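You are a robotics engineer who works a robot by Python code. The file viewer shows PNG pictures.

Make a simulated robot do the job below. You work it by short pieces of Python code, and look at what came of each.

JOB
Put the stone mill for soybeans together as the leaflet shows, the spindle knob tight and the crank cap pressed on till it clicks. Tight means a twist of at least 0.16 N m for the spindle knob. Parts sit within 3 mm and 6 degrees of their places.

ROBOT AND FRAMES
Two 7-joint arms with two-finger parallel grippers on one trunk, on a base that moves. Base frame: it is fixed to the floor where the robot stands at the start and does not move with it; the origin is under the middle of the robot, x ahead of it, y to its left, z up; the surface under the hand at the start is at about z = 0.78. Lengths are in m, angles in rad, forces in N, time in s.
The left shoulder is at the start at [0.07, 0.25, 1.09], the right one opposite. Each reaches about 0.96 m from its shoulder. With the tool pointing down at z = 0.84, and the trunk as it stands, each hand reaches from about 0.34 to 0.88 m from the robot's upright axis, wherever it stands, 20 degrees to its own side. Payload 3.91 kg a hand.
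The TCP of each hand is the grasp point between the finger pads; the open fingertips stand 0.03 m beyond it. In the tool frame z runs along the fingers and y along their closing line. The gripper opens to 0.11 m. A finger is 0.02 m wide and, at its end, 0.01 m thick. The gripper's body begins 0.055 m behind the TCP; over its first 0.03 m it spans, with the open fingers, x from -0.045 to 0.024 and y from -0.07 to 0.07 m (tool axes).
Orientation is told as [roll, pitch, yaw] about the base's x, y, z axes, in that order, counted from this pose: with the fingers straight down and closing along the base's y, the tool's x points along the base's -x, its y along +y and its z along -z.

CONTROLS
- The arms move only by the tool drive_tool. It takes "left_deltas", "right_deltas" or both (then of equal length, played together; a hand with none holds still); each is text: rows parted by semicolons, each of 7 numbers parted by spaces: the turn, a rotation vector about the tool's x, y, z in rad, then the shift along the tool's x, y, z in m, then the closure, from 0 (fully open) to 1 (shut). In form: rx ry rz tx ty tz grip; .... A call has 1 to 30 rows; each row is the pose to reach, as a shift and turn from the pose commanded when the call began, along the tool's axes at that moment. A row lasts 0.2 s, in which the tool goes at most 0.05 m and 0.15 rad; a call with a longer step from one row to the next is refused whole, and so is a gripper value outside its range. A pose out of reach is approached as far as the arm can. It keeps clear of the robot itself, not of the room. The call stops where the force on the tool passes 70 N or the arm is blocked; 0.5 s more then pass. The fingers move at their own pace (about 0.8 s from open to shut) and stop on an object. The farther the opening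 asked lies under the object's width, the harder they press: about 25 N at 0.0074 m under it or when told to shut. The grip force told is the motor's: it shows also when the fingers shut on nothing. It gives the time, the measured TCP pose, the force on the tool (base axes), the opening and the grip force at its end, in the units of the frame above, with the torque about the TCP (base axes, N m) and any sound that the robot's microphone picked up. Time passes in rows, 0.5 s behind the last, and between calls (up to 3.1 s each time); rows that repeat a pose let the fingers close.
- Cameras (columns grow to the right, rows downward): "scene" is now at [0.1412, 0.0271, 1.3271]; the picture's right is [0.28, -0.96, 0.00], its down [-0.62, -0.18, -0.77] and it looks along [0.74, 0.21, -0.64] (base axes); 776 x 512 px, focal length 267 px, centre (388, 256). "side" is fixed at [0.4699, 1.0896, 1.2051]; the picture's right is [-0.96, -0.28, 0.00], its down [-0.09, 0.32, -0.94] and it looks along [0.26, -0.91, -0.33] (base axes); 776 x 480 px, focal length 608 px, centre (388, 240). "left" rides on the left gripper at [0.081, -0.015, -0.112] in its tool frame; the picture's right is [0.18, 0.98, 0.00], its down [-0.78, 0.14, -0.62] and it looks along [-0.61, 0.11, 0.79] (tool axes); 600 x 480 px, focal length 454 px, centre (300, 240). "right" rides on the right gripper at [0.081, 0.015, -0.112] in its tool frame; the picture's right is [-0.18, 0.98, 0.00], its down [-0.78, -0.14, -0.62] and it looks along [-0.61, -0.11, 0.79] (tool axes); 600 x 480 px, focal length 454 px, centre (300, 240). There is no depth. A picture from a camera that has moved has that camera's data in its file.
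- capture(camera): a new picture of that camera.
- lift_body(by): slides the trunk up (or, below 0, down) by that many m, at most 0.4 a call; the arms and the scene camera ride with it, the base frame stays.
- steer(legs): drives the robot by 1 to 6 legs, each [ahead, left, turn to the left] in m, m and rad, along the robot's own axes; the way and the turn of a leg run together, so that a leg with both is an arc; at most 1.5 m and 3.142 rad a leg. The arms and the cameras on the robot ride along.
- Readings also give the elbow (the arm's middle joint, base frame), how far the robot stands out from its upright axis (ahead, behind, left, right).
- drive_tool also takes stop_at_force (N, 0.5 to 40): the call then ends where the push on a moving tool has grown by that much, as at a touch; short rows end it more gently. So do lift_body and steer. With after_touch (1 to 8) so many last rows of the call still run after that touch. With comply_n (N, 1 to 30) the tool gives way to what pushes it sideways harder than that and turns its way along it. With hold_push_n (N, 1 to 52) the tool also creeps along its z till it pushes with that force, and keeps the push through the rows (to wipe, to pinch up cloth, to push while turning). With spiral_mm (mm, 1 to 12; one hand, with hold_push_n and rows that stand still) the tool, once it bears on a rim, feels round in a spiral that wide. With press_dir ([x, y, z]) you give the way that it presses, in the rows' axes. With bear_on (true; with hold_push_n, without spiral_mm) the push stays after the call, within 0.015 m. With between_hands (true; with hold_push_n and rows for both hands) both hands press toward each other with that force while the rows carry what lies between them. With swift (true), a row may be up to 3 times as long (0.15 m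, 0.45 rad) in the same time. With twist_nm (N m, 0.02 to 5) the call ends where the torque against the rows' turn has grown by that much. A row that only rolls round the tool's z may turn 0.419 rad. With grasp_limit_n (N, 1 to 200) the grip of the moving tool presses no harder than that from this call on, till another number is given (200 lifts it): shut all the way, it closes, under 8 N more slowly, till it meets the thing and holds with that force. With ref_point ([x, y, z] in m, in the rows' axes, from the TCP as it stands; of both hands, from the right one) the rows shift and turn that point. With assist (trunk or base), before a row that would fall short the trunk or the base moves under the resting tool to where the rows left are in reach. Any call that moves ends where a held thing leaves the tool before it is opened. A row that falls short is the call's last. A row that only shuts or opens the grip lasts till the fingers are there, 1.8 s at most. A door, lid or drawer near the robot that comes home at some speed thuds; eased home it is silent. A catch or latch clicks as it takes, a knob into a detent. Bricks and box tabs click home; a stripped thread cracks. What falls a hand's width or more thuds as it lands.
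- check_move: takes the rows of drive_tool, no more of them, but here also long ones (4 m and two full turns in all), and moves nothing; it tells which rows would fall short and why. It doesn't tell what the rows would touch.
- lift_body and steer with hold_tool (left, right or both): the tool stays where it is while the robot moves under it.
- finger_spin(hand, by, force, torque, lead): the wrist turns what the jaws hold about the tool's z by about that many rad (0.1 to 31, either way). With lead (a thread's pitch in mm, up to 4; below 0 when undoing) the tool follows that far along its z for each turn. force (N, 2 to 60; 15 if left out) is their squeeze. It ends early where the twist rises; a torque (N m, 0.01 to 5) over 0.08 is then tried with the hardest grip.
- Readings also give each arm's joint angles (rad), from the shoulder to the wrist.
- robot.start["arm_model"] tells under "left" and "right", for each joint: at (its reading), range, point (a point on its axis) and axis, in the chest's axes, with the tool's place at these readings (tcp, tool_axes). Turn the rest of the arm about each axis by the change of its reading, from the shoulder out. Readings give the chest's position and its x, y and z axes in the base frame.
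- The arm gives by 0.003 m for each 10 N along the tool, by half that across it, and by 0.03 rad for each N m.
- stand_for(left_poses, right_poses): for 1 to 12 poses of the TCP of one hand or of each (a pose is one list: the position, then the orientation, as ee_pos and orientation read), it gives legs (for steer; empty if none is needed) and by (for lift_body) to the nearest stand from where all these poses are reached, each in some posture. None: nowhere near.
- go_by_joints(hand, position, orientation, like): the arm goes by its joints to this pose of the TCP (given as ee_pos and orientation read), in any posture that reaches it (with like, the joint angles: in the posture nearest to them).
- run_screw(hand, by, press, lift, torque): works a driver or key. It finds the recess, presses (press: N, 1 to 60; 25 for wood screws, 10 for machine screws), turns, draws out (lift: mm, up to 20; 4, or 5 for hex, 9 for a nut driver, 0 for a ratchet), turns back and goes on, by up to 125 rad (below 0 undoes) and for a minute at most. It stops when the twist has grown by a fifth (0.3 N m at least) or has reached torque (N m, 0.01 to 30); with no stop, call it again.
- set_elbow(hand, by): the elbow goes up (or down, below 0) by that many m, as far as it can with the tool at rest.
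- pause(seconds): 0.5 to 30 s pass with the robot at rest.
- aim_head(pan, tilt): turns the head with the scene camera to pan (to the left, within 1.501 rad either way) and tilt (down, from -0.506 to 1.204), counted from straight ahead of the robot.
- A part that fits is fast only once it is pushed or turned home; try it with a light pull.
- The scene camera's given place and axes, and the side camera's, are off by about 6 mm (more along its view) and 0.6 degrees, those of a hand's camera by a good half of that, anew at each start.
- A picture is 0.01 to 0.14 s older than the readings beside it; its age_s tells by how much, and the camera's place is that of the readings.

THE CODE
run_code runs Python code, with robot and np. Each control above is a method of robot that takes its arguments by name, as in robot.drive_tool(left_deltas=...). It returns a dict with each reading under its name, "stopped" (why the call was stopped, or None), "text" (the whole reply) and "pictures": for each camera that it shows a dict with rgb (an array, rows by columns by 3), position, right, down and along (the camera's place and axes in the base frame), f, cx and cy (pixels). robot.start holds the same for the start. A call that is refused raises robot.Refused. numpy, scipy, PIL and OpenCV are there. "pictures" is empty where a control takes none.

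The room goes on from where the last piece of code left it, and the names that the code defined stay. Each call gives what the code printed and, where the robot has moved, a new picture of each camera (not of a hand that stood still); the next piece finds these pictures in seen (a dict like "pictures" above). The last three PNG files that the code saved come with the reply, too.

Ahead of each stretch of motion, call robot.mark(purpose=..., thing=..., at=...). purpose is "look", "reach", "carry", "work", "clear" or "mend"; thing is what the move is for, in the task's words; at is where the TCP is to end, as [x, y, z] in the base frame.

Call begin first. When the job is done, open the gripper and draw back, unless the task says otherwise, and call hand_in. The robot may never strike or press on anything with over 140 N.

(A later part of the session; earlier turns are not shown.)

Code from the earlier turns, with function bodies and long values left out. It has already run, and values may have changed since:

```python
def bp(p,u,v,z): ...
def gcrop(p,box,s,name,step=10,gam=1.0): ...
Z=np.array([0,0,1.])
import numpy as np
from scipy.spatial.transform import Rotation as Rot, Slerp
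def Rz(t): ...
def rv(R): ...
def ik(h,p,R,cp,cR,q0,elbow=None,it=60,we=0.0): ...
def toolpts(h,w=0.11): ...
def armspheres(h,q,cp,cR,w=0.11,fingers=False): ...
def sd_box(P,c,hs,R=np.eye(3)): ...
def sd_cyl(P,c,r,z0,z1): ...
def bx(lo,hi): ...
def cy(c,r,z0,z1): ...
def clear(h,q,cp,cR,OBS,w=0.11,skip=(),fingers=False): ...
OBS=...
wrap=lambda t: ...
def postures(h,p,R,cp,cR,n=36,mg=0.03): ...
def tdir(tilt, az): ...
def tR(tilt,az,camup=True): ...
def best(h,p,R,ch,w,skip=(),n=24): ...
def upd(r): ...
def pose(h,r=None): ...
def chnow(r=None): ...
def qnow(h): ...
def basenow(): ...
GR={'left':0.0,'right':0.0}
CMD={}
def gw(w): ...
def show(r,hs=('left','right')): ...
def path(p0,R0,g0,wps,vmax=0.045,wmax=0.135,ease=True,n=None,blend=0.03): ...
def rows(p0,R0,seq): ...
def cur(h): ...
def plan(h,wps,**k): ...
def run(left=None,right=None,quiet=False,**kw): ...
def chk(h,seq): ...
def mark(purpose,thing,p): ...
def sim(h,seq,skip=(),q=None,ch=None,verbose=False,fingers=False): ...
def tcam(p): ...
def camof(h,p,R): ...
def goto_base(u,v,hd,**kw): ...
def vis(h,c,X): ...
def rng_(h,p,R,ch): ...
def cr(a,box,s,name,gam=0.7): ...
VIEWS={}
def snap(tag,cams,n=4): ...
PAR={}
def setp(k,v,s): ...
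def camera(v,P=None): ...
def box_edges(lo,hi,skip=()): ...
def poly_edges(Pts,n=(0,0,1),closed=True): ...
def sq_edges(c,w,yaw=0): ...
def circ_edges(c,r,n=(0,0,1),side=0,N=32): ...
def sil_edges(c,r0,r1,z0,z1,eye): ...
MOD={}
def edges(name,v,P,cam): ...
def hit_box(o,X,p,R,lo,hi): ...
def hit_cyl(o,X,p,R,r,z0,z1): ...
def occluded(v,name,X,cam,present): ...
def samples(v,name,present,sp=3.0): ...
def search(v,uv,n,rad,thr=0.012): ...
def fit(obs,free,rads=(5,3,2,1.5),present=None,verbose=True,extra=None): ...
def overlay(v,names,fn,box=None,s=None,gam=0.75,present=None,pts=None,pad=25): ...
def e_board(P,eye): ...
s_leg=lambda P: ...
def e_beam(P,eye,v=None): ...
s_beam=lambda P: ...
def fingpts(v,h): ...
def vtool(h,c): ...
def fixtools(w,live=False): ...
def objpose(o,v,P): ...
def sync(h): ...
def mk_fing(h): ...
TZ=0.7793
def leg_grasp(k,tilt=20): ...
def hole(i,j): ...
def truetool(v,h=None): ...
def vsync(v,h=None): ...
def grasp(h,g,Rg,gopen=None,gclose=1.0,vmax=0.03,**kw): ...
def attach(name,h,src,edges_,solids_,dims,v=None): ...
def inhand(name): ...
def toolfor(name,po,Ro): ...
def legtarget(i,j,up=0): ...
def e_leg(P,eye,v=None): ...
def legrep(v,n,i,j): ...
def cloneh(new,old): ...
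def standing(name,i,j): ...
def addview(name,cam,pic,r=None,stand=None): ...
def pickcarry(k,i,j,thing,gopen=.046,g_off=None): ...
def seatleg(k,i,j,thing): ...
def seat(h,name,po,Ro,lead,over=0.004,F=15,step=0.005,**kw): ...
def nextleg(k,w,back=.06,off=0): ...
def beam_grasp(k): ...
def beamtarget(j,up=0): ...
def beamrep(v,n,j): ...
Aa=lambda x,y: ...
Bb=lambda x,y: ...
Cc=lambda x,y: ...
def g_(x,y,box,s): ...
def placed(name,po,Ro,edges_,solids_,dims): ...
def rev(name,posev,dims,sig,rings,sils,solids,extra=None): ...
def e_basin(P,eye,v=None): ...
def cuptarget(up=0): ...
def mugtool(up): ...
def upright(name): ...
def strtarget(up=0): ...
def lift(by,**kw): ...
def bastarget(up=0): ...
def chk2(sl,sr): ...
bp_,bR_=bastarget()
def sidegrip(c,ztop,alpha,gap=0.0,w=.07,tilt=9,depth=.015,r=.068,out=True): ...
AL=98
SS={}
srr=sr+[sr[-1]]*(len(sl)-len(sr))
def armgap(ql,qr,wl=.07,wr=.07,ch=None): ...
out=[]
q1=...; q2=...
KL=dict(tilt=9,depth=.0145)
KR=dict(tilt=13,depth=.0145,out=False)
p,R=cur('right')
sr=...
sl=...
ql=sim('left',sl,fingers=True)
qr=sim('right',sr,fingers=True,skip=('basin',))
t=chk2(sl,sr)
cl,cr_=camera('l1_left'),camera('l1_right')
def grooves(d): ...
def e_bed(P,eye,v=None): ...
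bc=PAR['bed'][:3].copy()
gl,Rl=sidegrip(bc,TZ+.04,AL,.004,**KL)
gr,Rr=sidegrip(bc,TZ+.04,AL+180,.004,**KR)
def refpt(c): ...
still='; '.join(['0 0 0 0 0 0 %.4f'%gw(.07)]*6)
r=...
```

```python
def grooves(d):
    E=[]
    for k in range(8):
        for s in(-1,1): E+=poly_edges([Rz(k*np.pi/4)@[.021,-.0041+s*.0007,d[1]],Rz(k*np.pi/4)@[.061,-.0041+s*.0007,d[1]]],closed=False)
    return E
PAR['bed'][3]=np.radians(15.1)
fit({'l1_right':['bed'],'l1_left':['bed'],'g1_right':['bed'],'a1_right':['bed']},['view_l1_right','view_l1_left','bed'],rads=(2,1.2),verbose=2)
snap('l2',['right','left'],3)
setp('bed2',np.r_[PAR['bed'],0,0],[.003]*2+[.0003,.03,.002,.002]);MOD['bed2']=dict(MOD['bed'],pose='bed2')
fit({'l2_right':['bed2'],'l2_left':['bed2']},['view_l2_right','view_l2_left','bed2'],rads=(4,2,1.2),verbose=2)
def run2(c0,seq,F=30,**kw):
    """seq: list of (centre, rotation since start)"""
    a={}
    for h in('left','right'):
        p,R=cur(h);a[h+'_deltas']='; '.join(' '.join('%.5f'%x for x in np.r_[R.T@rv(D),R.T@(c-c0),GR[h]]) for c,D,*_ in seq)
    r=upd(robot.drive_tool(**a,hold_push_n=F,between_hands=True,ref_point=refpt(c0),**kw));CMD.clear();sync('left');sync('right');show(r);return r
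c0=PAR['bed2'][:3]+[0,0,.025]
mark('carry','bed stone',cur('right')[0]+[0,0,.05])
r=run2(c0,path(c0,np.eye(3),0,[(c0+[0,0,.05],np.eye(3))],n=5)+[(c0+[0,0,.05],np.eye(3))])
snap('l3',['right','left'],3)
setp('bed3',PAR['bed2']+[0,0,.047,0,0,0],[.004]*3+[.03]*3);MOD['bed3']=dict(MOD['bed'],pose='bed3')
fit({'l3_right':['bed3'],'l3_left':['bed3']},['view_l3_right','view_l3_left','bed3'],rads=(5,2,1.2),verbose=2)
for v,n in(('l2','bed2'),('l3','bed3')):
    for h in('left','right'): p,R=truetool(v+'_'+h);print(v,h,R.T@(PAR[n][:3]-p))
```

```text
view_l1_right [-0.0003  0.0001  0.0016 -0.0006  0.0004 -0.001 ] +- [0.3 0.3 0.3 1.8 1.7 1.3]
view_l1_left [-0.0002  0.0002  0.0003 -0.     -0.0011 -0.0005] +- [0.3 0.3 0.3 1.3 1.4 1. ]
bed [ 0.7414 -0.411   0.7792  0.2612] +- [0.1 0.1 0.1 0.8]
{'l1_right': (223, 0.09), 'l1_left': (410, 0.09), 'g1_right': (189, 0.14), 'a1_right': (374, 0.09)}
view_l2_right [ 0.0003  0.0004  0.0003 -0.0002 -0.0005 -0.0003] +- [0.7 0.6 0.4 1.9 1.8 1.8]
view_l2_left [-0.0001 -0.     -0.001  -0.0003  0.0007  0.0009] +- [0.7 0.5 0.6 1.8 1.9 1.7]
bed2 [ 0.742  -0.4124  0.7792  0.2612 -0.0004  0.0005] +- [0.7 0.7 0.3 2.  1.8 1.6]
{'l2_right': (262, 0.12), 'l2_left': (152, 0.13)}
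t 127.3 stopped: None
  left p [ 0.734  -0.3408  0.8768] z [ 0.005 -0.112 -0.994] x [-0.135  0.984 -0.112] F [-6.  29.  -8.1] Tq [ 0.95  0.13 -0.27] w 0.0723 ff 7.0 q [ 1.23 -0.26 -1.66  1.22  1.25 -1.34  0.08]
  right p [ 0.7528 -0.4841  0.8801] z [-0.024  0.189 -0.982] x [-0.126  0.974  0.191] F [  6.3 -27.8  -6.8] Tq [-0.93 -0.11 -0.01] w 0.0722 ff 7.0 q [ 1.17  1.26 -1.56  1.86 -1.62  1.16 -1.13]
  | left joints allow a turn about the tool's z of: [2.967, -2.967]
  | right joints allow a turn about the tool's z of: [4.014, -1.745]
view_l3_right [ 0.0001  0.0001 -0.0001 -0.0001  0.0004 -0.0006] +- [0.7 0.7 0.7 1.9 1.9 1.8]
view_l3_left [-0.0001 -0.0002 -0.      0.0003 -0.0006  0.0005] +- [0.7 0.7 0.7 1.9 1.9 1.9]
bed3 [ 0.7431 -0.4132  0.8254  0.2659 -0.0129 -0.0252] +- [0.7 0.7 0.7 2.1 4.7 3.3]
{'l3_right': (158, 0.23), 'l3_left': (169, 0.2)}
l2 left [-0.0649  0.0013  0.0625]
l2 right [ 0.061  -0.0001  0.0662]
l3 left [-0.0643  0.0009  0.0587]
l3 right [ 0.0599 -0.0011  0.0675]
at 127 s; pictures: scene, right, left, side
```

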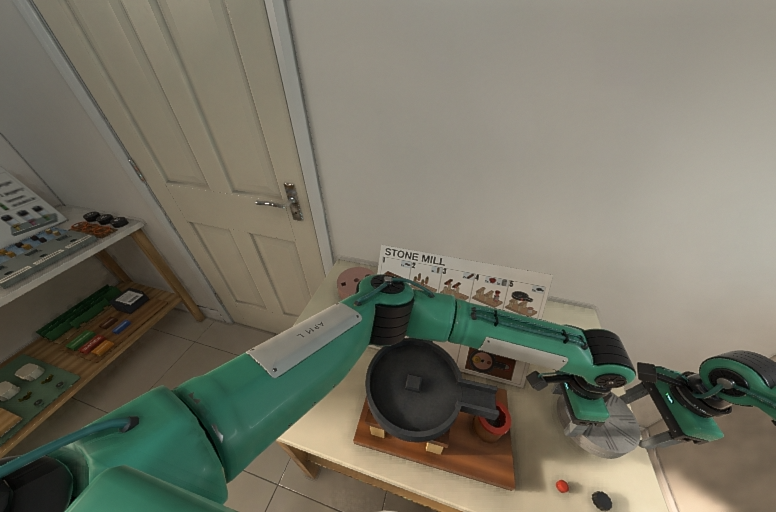

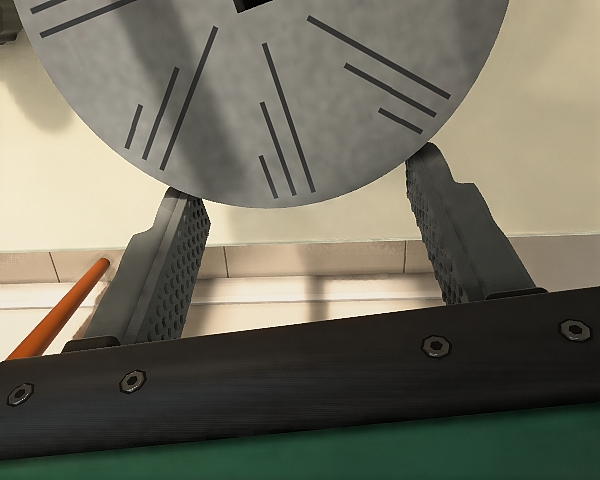

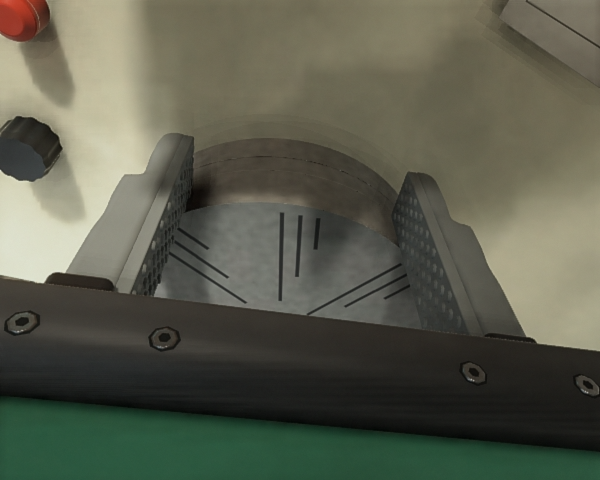

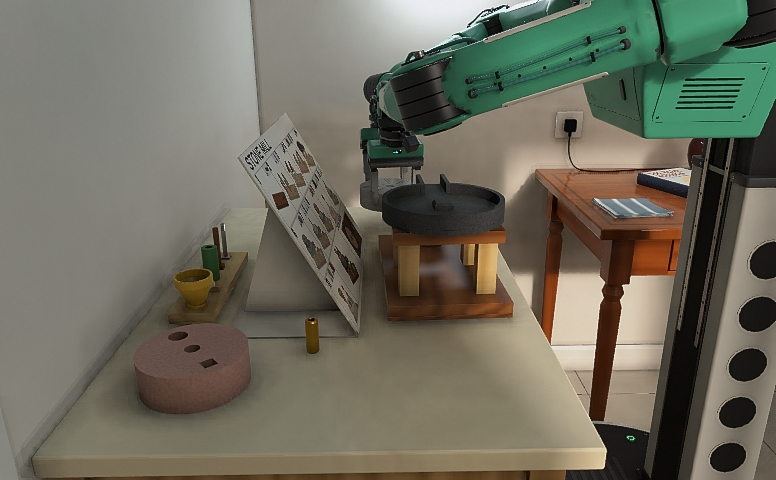

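```python
def stonefit(tag,name,guess,base='bed',cams=('right','left'),others=(),pres=(),rads=(4,2,1.2),n=4):
    snap(tag,cams,n);setp(name,guess,[.004]*3+[.03]*3);MOD[name]=dict(MOD[base],pose=name)
    ob={tag+'_'+c:[name]+list(others) for c in cams}
    fit(ob,[name]+['view_'+tag+'_'+c for c in cams if c!='side'],rads=rads,verbose=2,present=[name]+list(others)+list(pres))
def guess2(tag0,name0,yaw):
    # carry the stone's pose along with both hands
    po,Ro=objpose(MOD[name0],None,PAR);A_=[];B_=[]
    for h in('left','right'):
        p,R=truetool(tag0+'_'+h);p1,R1=cur(h)
        for s in(-1,1):
            x=np.array([-.01 if (h=='left') else .01,s*.036,.03]);A_.append(p+R@x);B_.append(p1+R1@x)
    A_=np.array(A_);B_=np.array(B_);D=Rot.align_vectors(B_-B_.mean(0),A_-A_.mean(0))[0].as_matrix()
    p=B_.mean(0)+D@(po-A_.mean(0));R=D@Ro;t=np.cross(Z,R[:,2]);Rr_=Rot.from_rotvec(-t).as_matrix()@R
    return np.r_[p,np.arctan2(Rr_[1,0],Rr_[0,0]),t[:2]]
gs=guess2('l2','bed2',0);print(gs)
stonefit('l3','bed3',gs)
po,Ro=objpose(MOD['bed3'],None,PAR);Rt=Rz(PAR['board'][3]);D=Rt@Ro.T;c0=po+[0,0,.025]
bedseat=bastarget(.014)[0];c1=bedseat+[0,0,.025+.019]
seq=path(c0,np.eye(3),0,[(np.r_[c0[0]-.005,c0[1],c1[2]+.01],Rot.from_rotvec(rv(D)*[1,1,.2]).as_matrix()),(np.r_[c0[0]-.02,c0[1]+.07,c1[2]+.03],Rot.from_rotvec(rv(D)*[1,1,.4]).as_matrix()),(c1+[0,-.01,.028],D),(c1,D)],vmax=.03,blend=.03)
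print(len(seq))
SS={h:[(c+Dd@(cur(h)[0]-c0),Dd@cur(h)[1],GR[h]) for c,Dd,_ in seq] for h in('left','right')}
for h in SS: sim(h,SS[h],fingers=True,skip=('bed',))
chk2(SS['left'],SS['right'])
LP=np.array([[.068*np.cos(a),.068*np.sin(a),-.025] for a in np.linspace(0,6.28,36)])
print([min((round(float(f(LP@R_.T+p_).min()),3),k_) for k_,f in OBS.items() if k_!='bed') for p_,R_,_ in seq])
```

```text
[ 0.744  -0.4144  0.8246  0.2656 -0.0437 -0.0059]
bed3 [ 0.744  -0.4141  0.8245  0.2667 -0.0303 -0.0043] +- [0.7 0.7 0.7 2.  4.4 2.6]
view_l3_right [ 0.0002  0.0003  0.0009 -0.0009 -0.0009 -0.0002] +- [0.7 0.7 0.7 1.9 1.9 1.8]
view_l3_left [ 0.0001 -0.0001 -0.0009 -0.0002  0.001   0.0007] +- [0.7 0.7 0.7 1.9 1.9 1.8]
{'l3_right': (265, 0.12), 'l3_left': (139, 0.15)}
21
sim left rows 21 worst (0.0242, 'basin', 'fing', 20) ikerr 0.0002 q [ 1.34  0.76 -1.49  2.27  1.41 -1.53 -0.16]
sim right rows 21 worst (0.0228, 'basin', 'fing', 20) ikerr 0.0001 q [ 1.35  0.5  -1.54  2.21 -1.82  1.41  0.23]
check2: every row is in reach
[(0.054, 'table'), (0.074, 'table'), (0.089, 'leaf'), (0.1, 'leaf'), (0.109, 'leaf'), (0.11, 'leaf'), (0.106, 'leaf'), (0.097, 'basin'), (0.072, 'basin'), (0.048, 'basin'), (0.033, 'basin'), (0.032, 'basin'), (0.031, 'basin'), (0.031, 'basin'), (0.03, 'basin'), (0.027, 'basin'), (0.027, 'basin'), (0.027, 'basin'), (0.019, 'basin'), (0.008, 'basin'), (-0.001, 'basin')]
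at 127 s; pictures: scene, side
```

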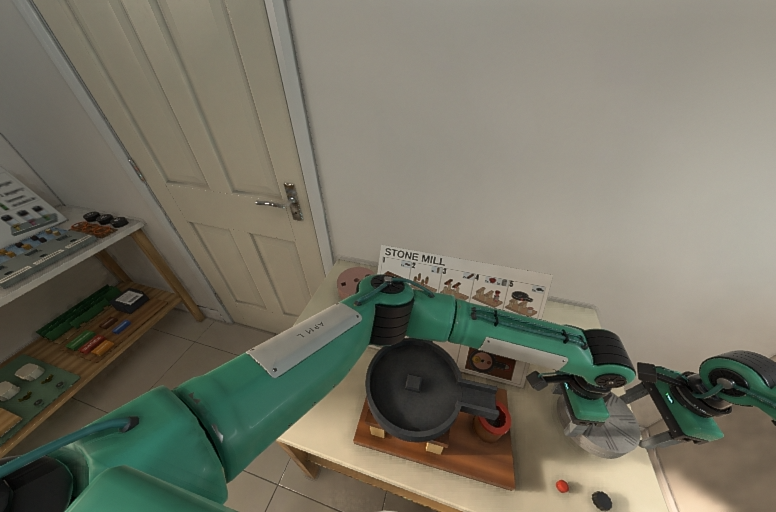

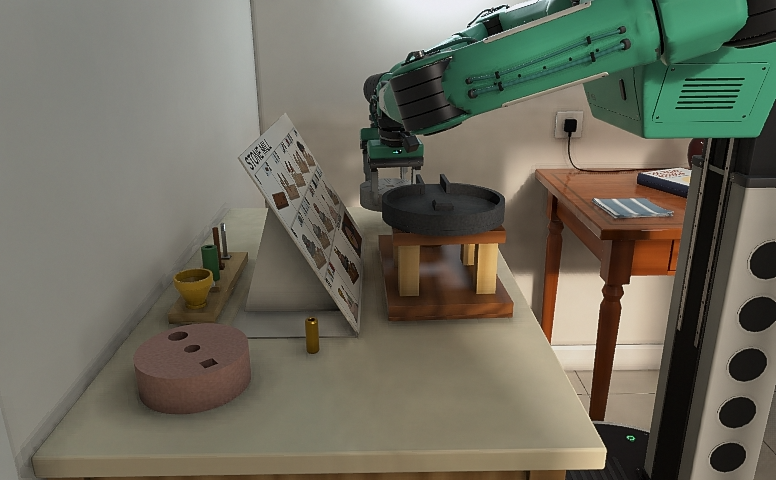

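```python
mark('carry','bed stone',SS['right'][-1][0])
r=run2(c0,seq+[seq[-1]])
gs=guess2('l3','bed3',0);print(gs)
MOD['bas_w']['solids']=lambda P:[('c',.098,0,.014)]
stonefit('l4','bed4',gs,cams=('right','left','scene','side'),others=['bas_w'])
def bedrep(n): print('bed off',(PAR[n][:3]-bedseat)*1000,np.degrees(PAR[n][3:]-[PAR['board'][3],0,0]))
bedrep('bed4')
overlay('l4_left',['bed4','bas_w'],'a.png',box=(0,0,600,350),gam=.6);overlay('l4_right',['bed4','bas_w'],'b.png',box=(0,0,600,350),gam=.6);overlay('l4_side',['bed4','bas_w'],'c.png',gam=.6)
```

```text
t 130.1 stopped: stopped in row 12 (right hand): the held thing left the tool; the commanded pose is now the measured one
  left p [ 0.7042 -0.2162  1.029 ] z [ 0.009 -0.12  -0.993] x [-0.029  0.992 -0.12 ] F [-0.4 -0.4  0.1] Tq [-0.01 -0.02  0.  ] w 0.0699 ff 0.2 q [ 1.38  0.07 -1.45  1.78  1.38 -1.59  0.14]
  right p [ 0.711  -0.3603  1.0336] z [-0.007  0.25  -0.968] x [-0.024  0.968  0.25 ] F [ 0.3 -1.1  0.3] Tq [0.04 0.04 0.02] w 0.0703 ff 0.1 q [ 1.32  1.21 -1.36  2.2  -1.51  1.4  -0.63]
  | left joints allow a turn about the tool's z of: [3.142, -2.967]
  | right joints allow a turn about the tool's z of: [3.491, -2.269]
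  | stopped in row 12 (right hand): the held thing left the tool; the commanded pose is now the measured one
[ 0.7082 -0.2857  0.9781  0.1642 -0.0623 -0.0051]
bed4 [ 0.7078 -0.286   0.9772  0.1633 -0.0597  0.0262] +- [ 0.7  0.8  0.7  4.3 13.6 11.3]
view_l4_right [-0.0003 -0.0002  0.0004 -0.0001 -0.     -0.0001] +- [0.7 0.6 0.8 1.9 2.  2. ]
view_l4_left [-0.0004 -0.0001 -0.0003  0.0001 -0.0004 -0.0002] +- [0.4 0.5 0.7 1.8 1.9 2. ]
view_l4_scene [-0.      0.     -0.0009 -0.0007 -0.     -0.0003] +- [0.7 0.7 0.6 1.2 1.3 1.5]
{'l4_right': (27, 0.2), 'l4_left': (26, 0.49), 'l4_scene': (292, 0.14), 'l4_side': (228, 0.29)}
bed off [  43.9575 -258.5865   51.3049] [ 6.7085 -3.4178  1.5027]
a.png l4_left box (0, 0, 600, 350) scale 2.167
b.png l4_right box (0, 0, 600, 350) scale 2.167
c.png l4_side box (347, 93, 530, 261) scale 5.952
at 131 s; pictures: scene, right, left, side, a.png, b.png, c.png
```

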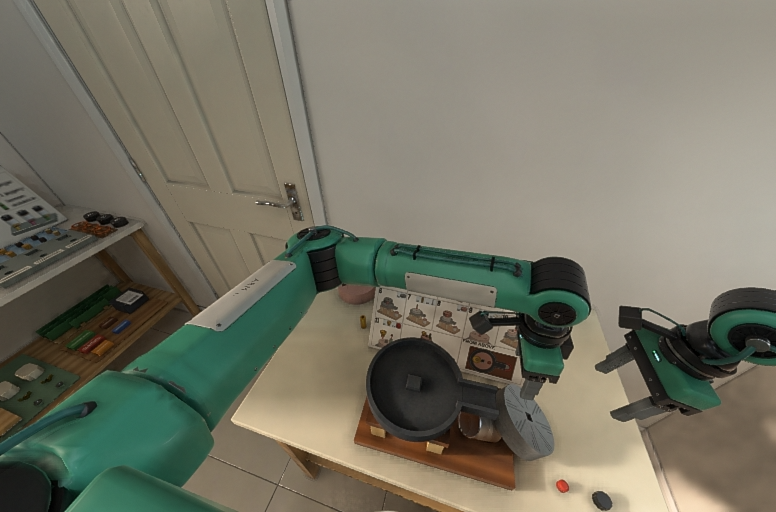

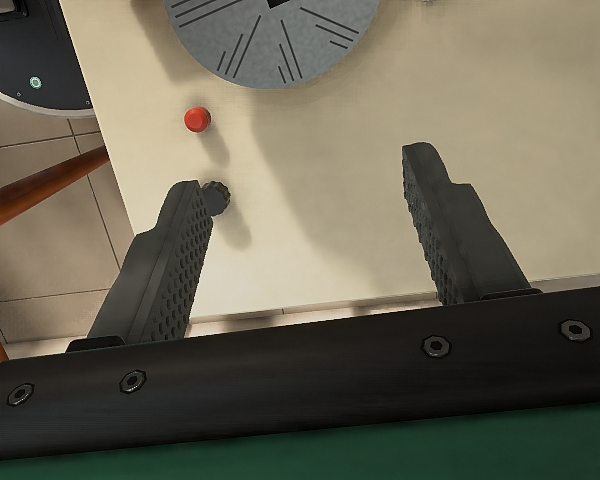

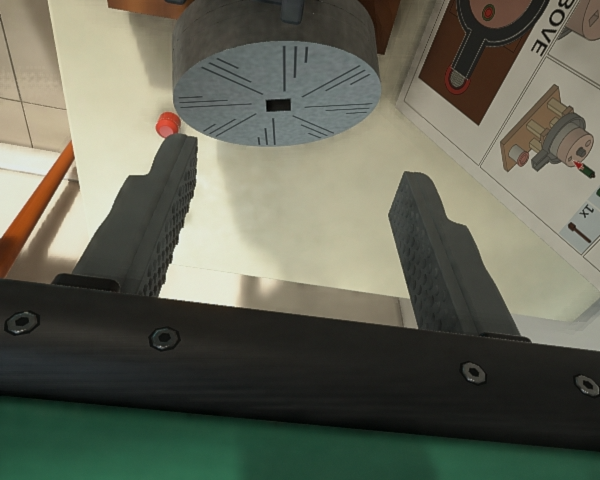

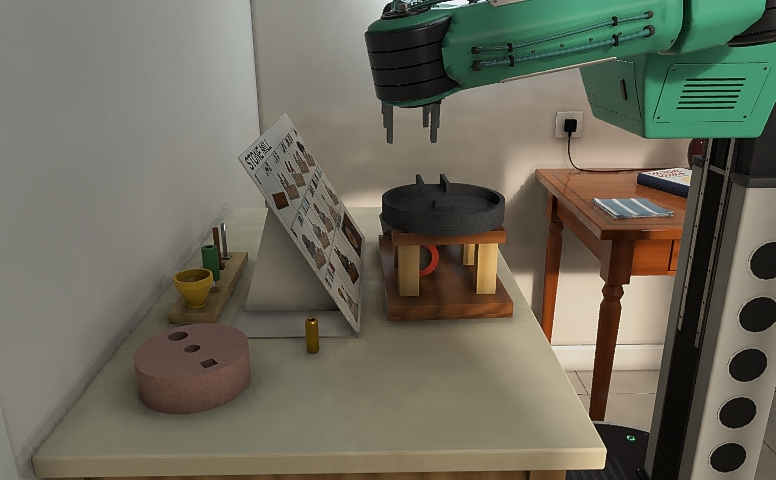

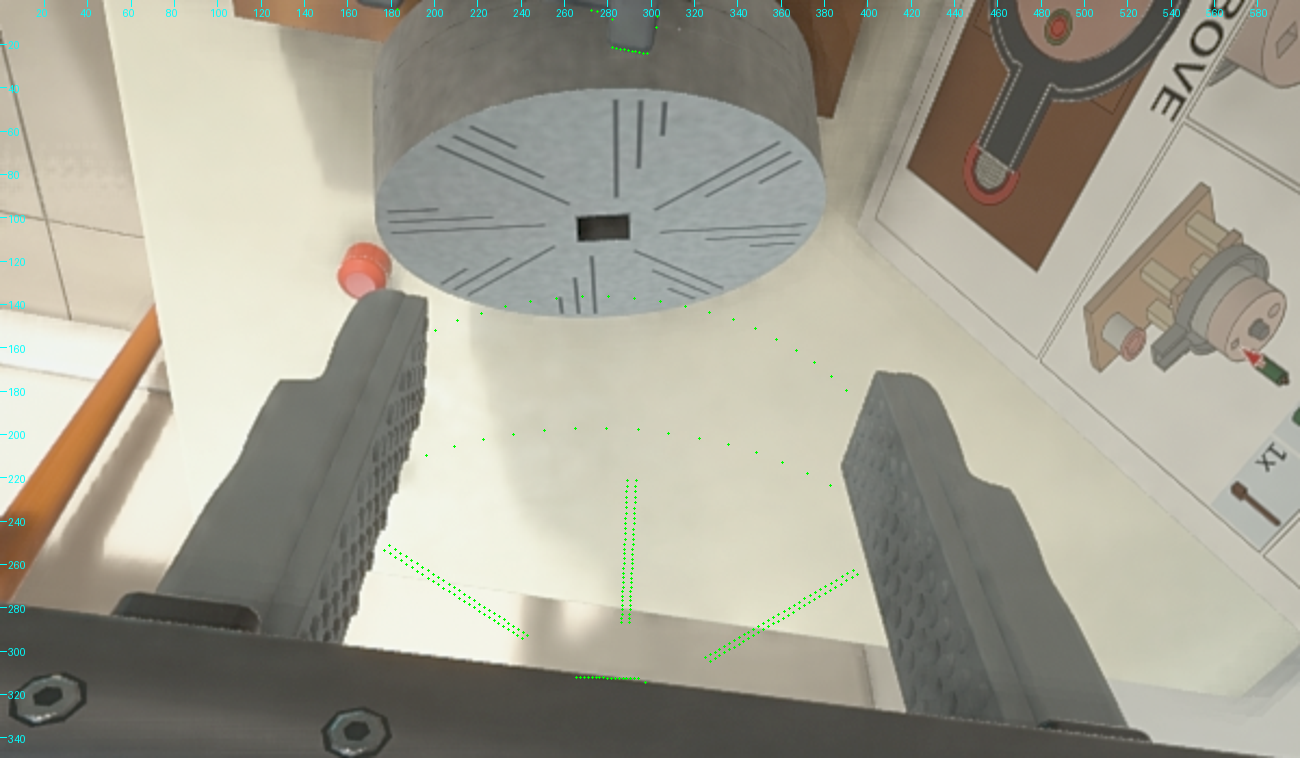

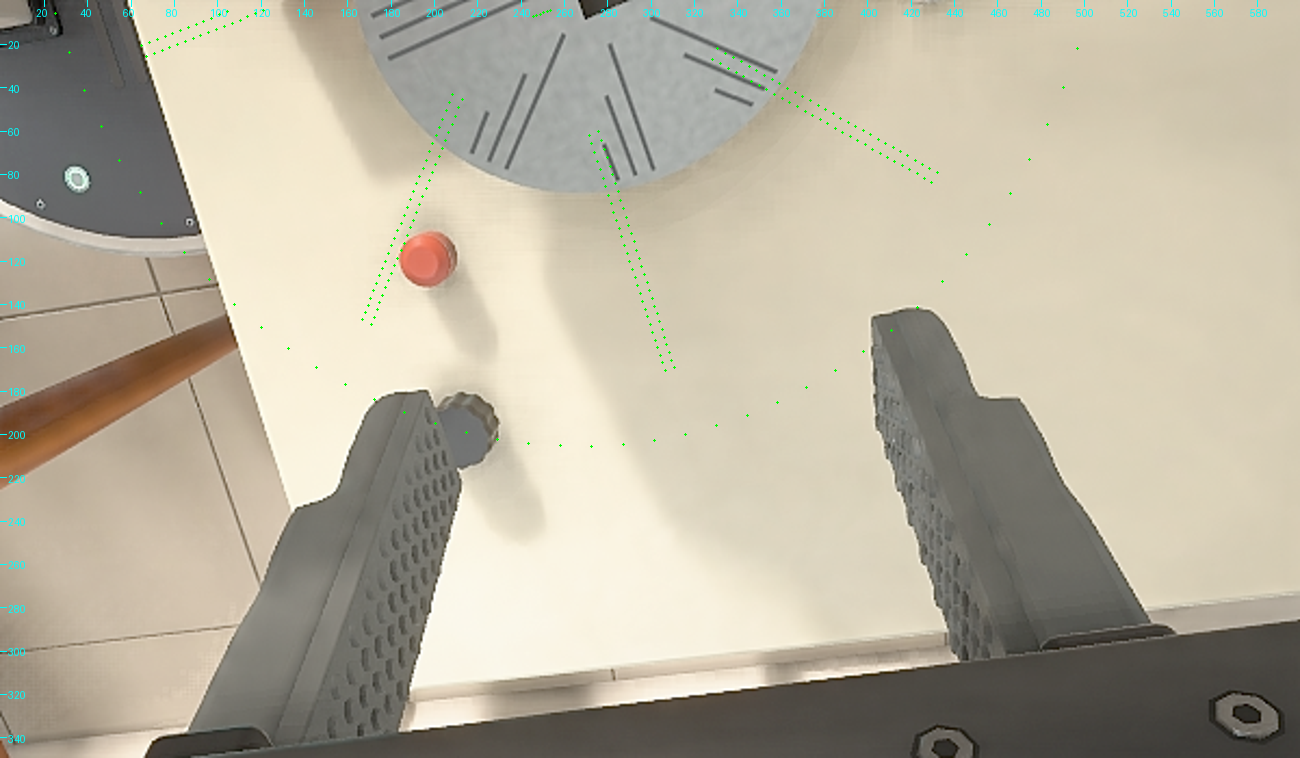

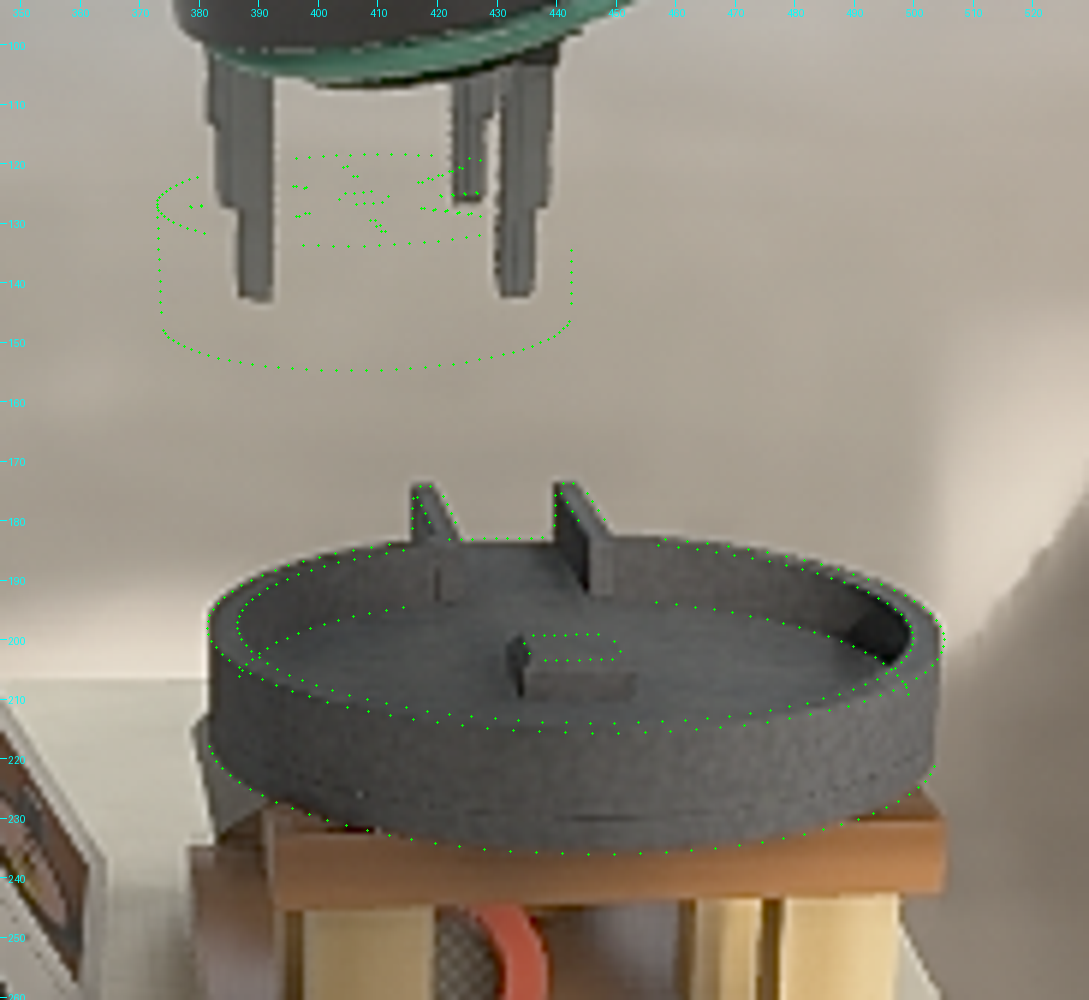

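```python
import inspect
snap('m1',['scene','side','left','right'],4)
from PIL import Image
print([k for k in VIEWS if k.startswith('m1')])
print({k:(type(v)) for k,v in VIEWS['m1_left'].items()})
for c in ['scene','left','right']:
    v=VIEWS['m1_'+c]
    a=v['rgb']
    Image.fromarray(np.clip(a,0,255).astype(np.uint8)).resize((a.shape[1]*2,a.shape[0]*2),Image.BICUBIC).save('m1_%s.png'%c)
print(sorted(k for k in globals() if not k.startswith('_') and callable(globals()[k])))
```

```text
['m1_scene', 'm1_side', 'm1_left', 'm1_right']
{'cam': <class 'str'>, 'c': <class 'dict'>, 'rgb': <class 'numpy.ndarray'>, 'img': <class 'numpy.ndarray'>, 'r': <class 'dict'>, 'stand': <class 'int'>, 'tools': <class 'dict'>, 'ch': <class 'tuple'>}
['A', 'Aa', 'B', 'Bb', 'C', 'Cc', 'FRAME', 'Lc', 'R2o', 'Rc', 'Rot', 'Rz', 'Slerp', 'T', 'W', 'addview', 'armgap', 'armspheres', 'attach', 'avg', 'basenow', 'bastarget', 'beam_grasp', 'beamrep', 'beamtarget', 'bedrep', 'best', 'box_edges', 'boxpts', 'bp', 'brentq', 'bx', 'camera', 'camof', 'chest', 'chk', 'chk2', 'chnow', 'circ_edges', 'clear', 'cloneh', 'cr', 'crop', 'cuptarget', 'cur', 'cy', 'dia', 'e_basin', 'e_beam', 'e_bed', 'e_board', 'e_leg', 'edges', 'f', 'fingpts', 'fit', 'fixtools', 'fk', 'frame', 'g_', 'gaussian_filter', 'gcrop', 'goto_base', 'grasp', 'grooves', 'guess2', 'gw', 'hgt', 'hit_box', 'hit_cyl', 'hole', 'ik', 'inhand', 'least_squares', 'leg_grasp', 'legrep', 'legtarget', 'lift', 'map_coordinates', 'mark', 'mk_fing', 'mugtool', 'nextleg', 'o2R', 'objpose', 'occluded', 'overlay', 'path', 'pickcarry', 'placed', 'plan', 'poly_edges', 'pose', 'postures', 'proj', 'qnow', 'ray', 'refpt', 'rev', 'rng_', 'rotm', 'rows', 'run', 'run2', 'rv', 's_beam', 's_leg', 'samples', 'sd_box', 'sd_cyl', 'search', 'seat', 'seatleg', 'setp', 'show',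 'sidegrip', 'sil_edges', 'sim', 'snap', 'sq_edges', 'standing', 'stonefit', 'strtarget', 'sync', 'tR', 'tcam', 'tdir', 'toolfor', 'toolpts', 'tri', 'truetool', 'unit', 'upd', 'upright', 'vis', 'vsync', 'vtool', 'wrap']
at 131 s; pictures: m1_scene.png, m1_left.png, m1_right.png
```

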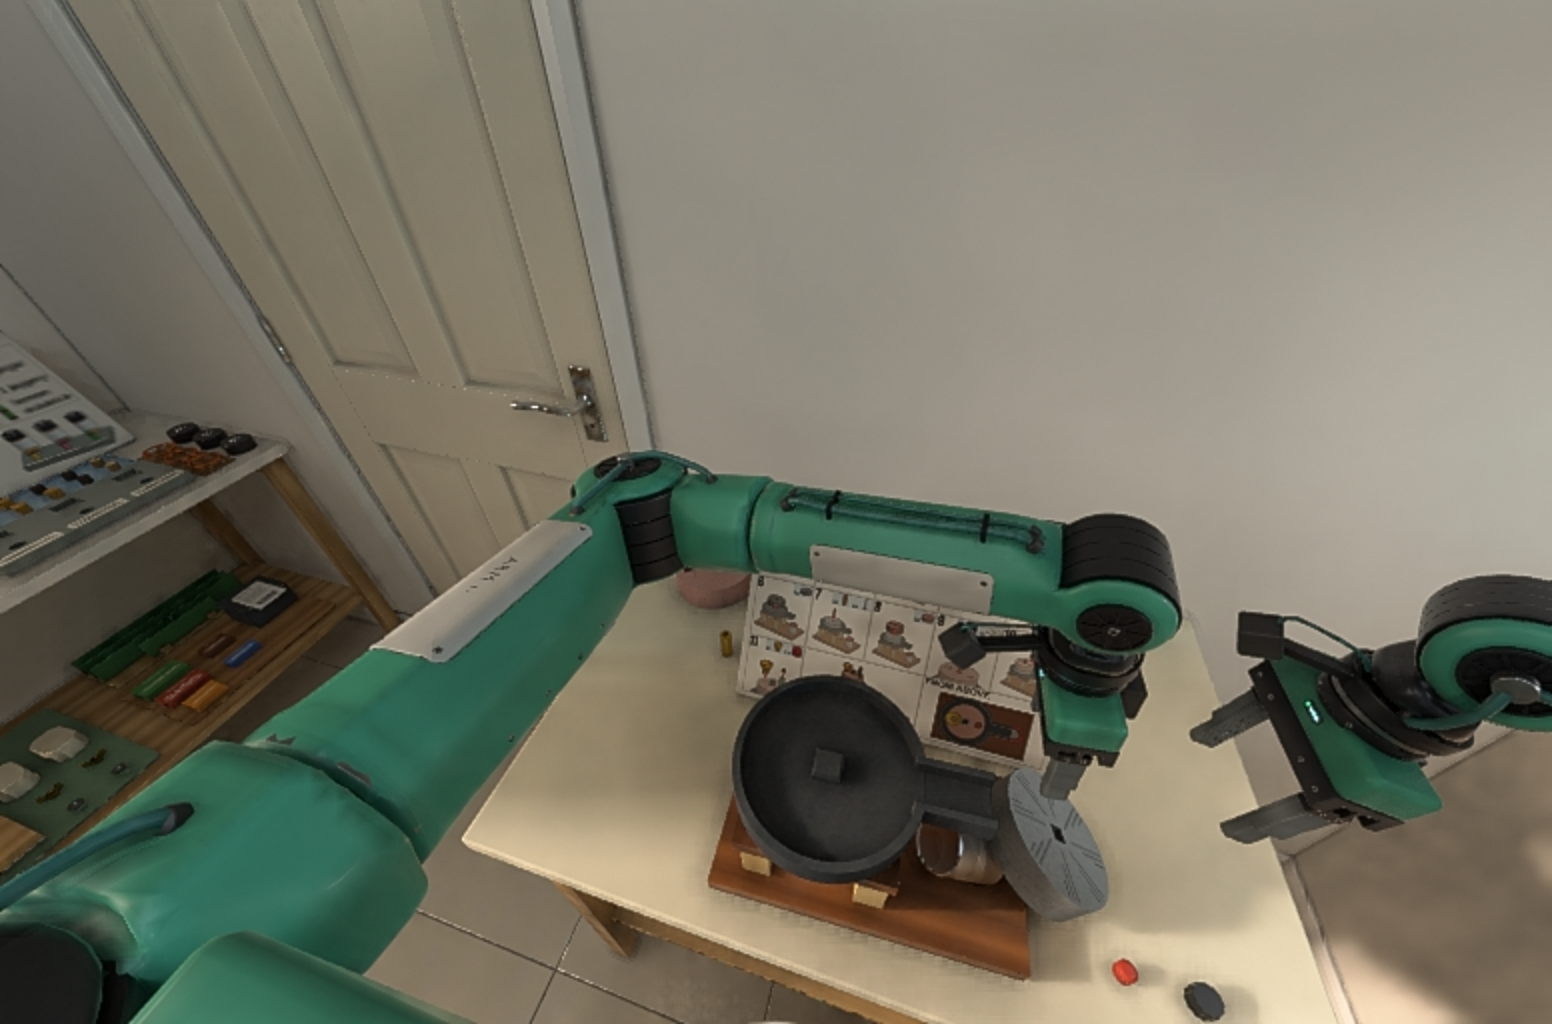

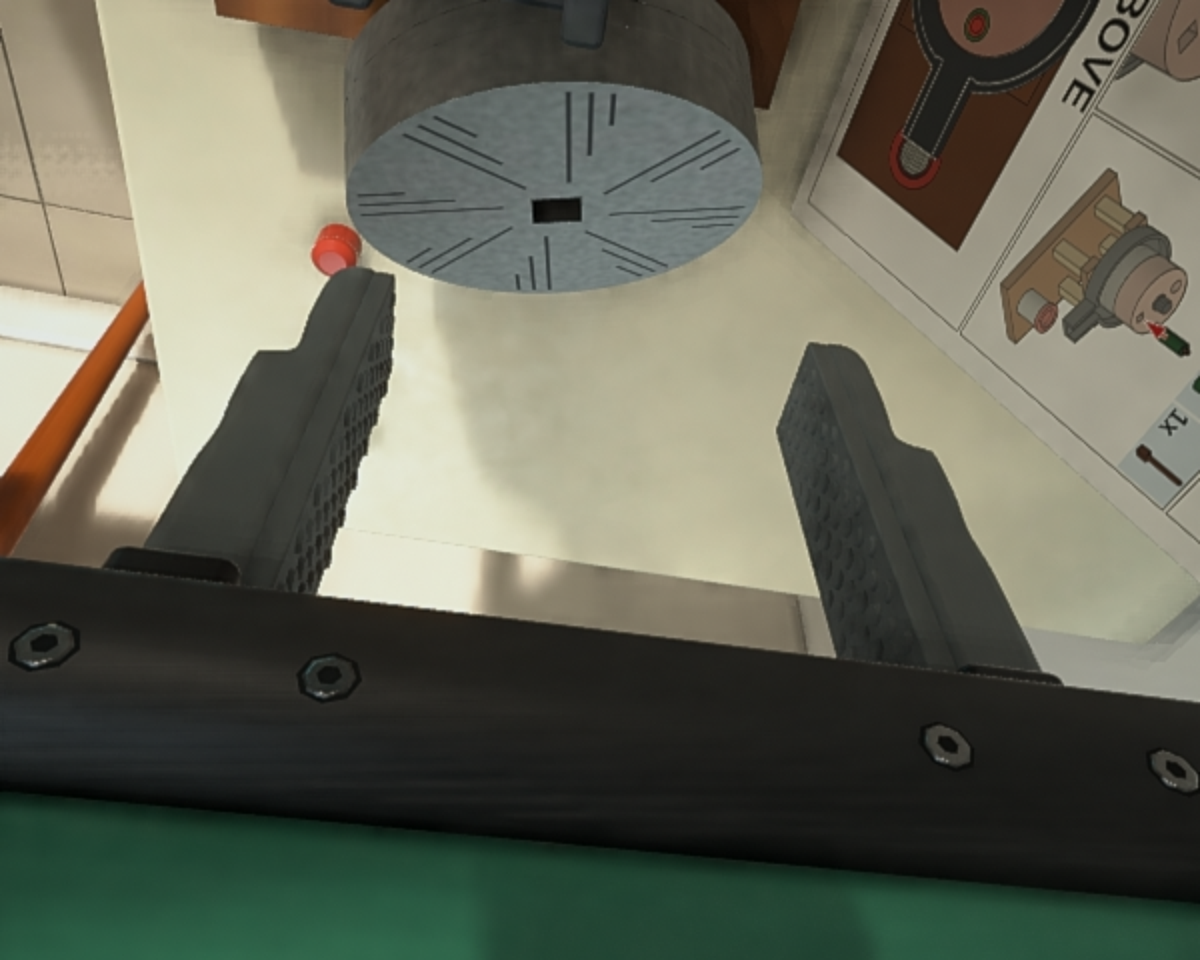

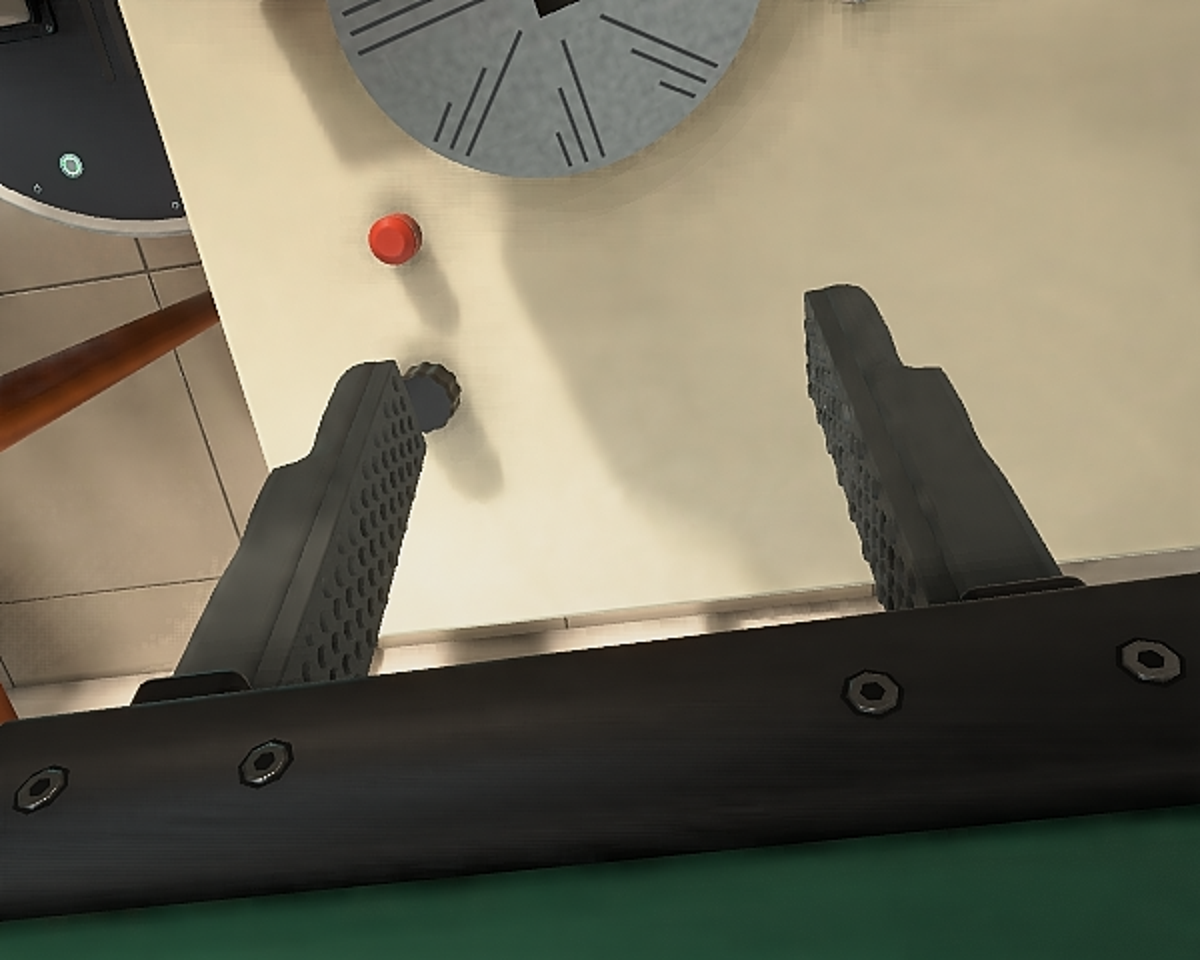

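```python
snap('m1',['scene','side'],12)
gcrop(VIEWS['m1_scene']['rgb'],(400,350,580,490),8,'a.png',gam=0.7)
gcrop(VIEWS['m1_side']['rgb'],(300,150,560,330),5,'b.png',gam=0.7)
import dis
print(MOD['bed'], PAR['bed'], PAR.get('bed4'))
print(MOD.get('bed4'))
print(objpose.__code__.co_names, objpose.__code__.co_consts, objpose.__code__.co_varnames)
print(list(MOD))
print(camera('m1_scene'))
print(OBS.keys())
```

```text
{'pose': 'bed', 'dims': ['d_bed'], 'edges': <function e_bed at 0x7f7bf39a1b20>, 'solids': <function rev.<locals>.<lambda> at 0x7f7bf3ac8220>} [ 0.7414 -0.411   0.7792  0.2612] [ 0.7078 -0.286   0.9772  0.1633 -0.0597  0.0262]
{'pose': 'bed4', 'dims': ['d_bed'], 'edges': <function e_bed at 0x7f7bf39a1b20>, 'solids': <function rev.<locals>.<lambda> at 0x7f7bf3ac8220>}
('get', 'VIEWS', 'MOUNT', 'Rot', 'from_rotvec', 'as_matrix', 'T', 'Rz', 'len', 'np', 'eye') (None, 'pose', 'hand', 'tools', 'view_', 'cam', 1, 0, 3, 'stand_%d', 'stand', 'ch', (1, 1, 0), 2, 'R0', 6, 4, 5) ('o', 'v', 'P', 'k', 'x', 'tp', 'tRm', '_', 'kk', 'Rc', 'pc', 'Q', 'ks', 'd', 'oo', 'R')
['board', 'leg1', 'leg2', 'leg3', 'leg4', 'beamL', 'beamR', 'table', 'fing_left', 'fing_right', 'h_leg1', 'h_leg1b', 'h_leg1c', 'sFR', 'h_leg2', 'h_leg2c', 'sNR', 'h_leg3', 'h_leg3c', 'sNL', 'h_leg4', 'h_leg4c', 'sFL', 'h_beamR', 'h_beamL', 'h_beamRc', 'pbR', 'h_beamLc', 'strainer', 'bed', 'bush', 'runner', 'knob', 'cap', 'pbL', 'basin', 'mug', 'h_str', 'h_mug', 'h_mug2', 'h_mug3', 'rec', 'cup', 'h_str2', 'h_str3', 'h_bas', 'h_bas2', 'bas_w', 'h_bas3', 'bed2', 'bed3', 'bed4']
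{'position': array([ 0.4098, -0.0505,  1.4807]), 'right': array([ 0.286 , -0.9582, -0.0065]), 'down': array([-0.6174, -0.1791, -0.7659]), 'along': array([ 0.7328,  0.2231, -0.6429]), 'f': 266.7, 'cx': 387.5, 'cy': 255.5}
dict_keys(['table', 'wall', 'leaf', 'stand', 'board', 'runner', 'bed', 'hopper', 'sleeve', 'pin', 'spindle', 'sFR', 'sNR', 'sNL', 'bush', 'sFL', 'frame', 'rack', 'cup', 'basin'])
at 131 s; pictures: a.png, b.png
```

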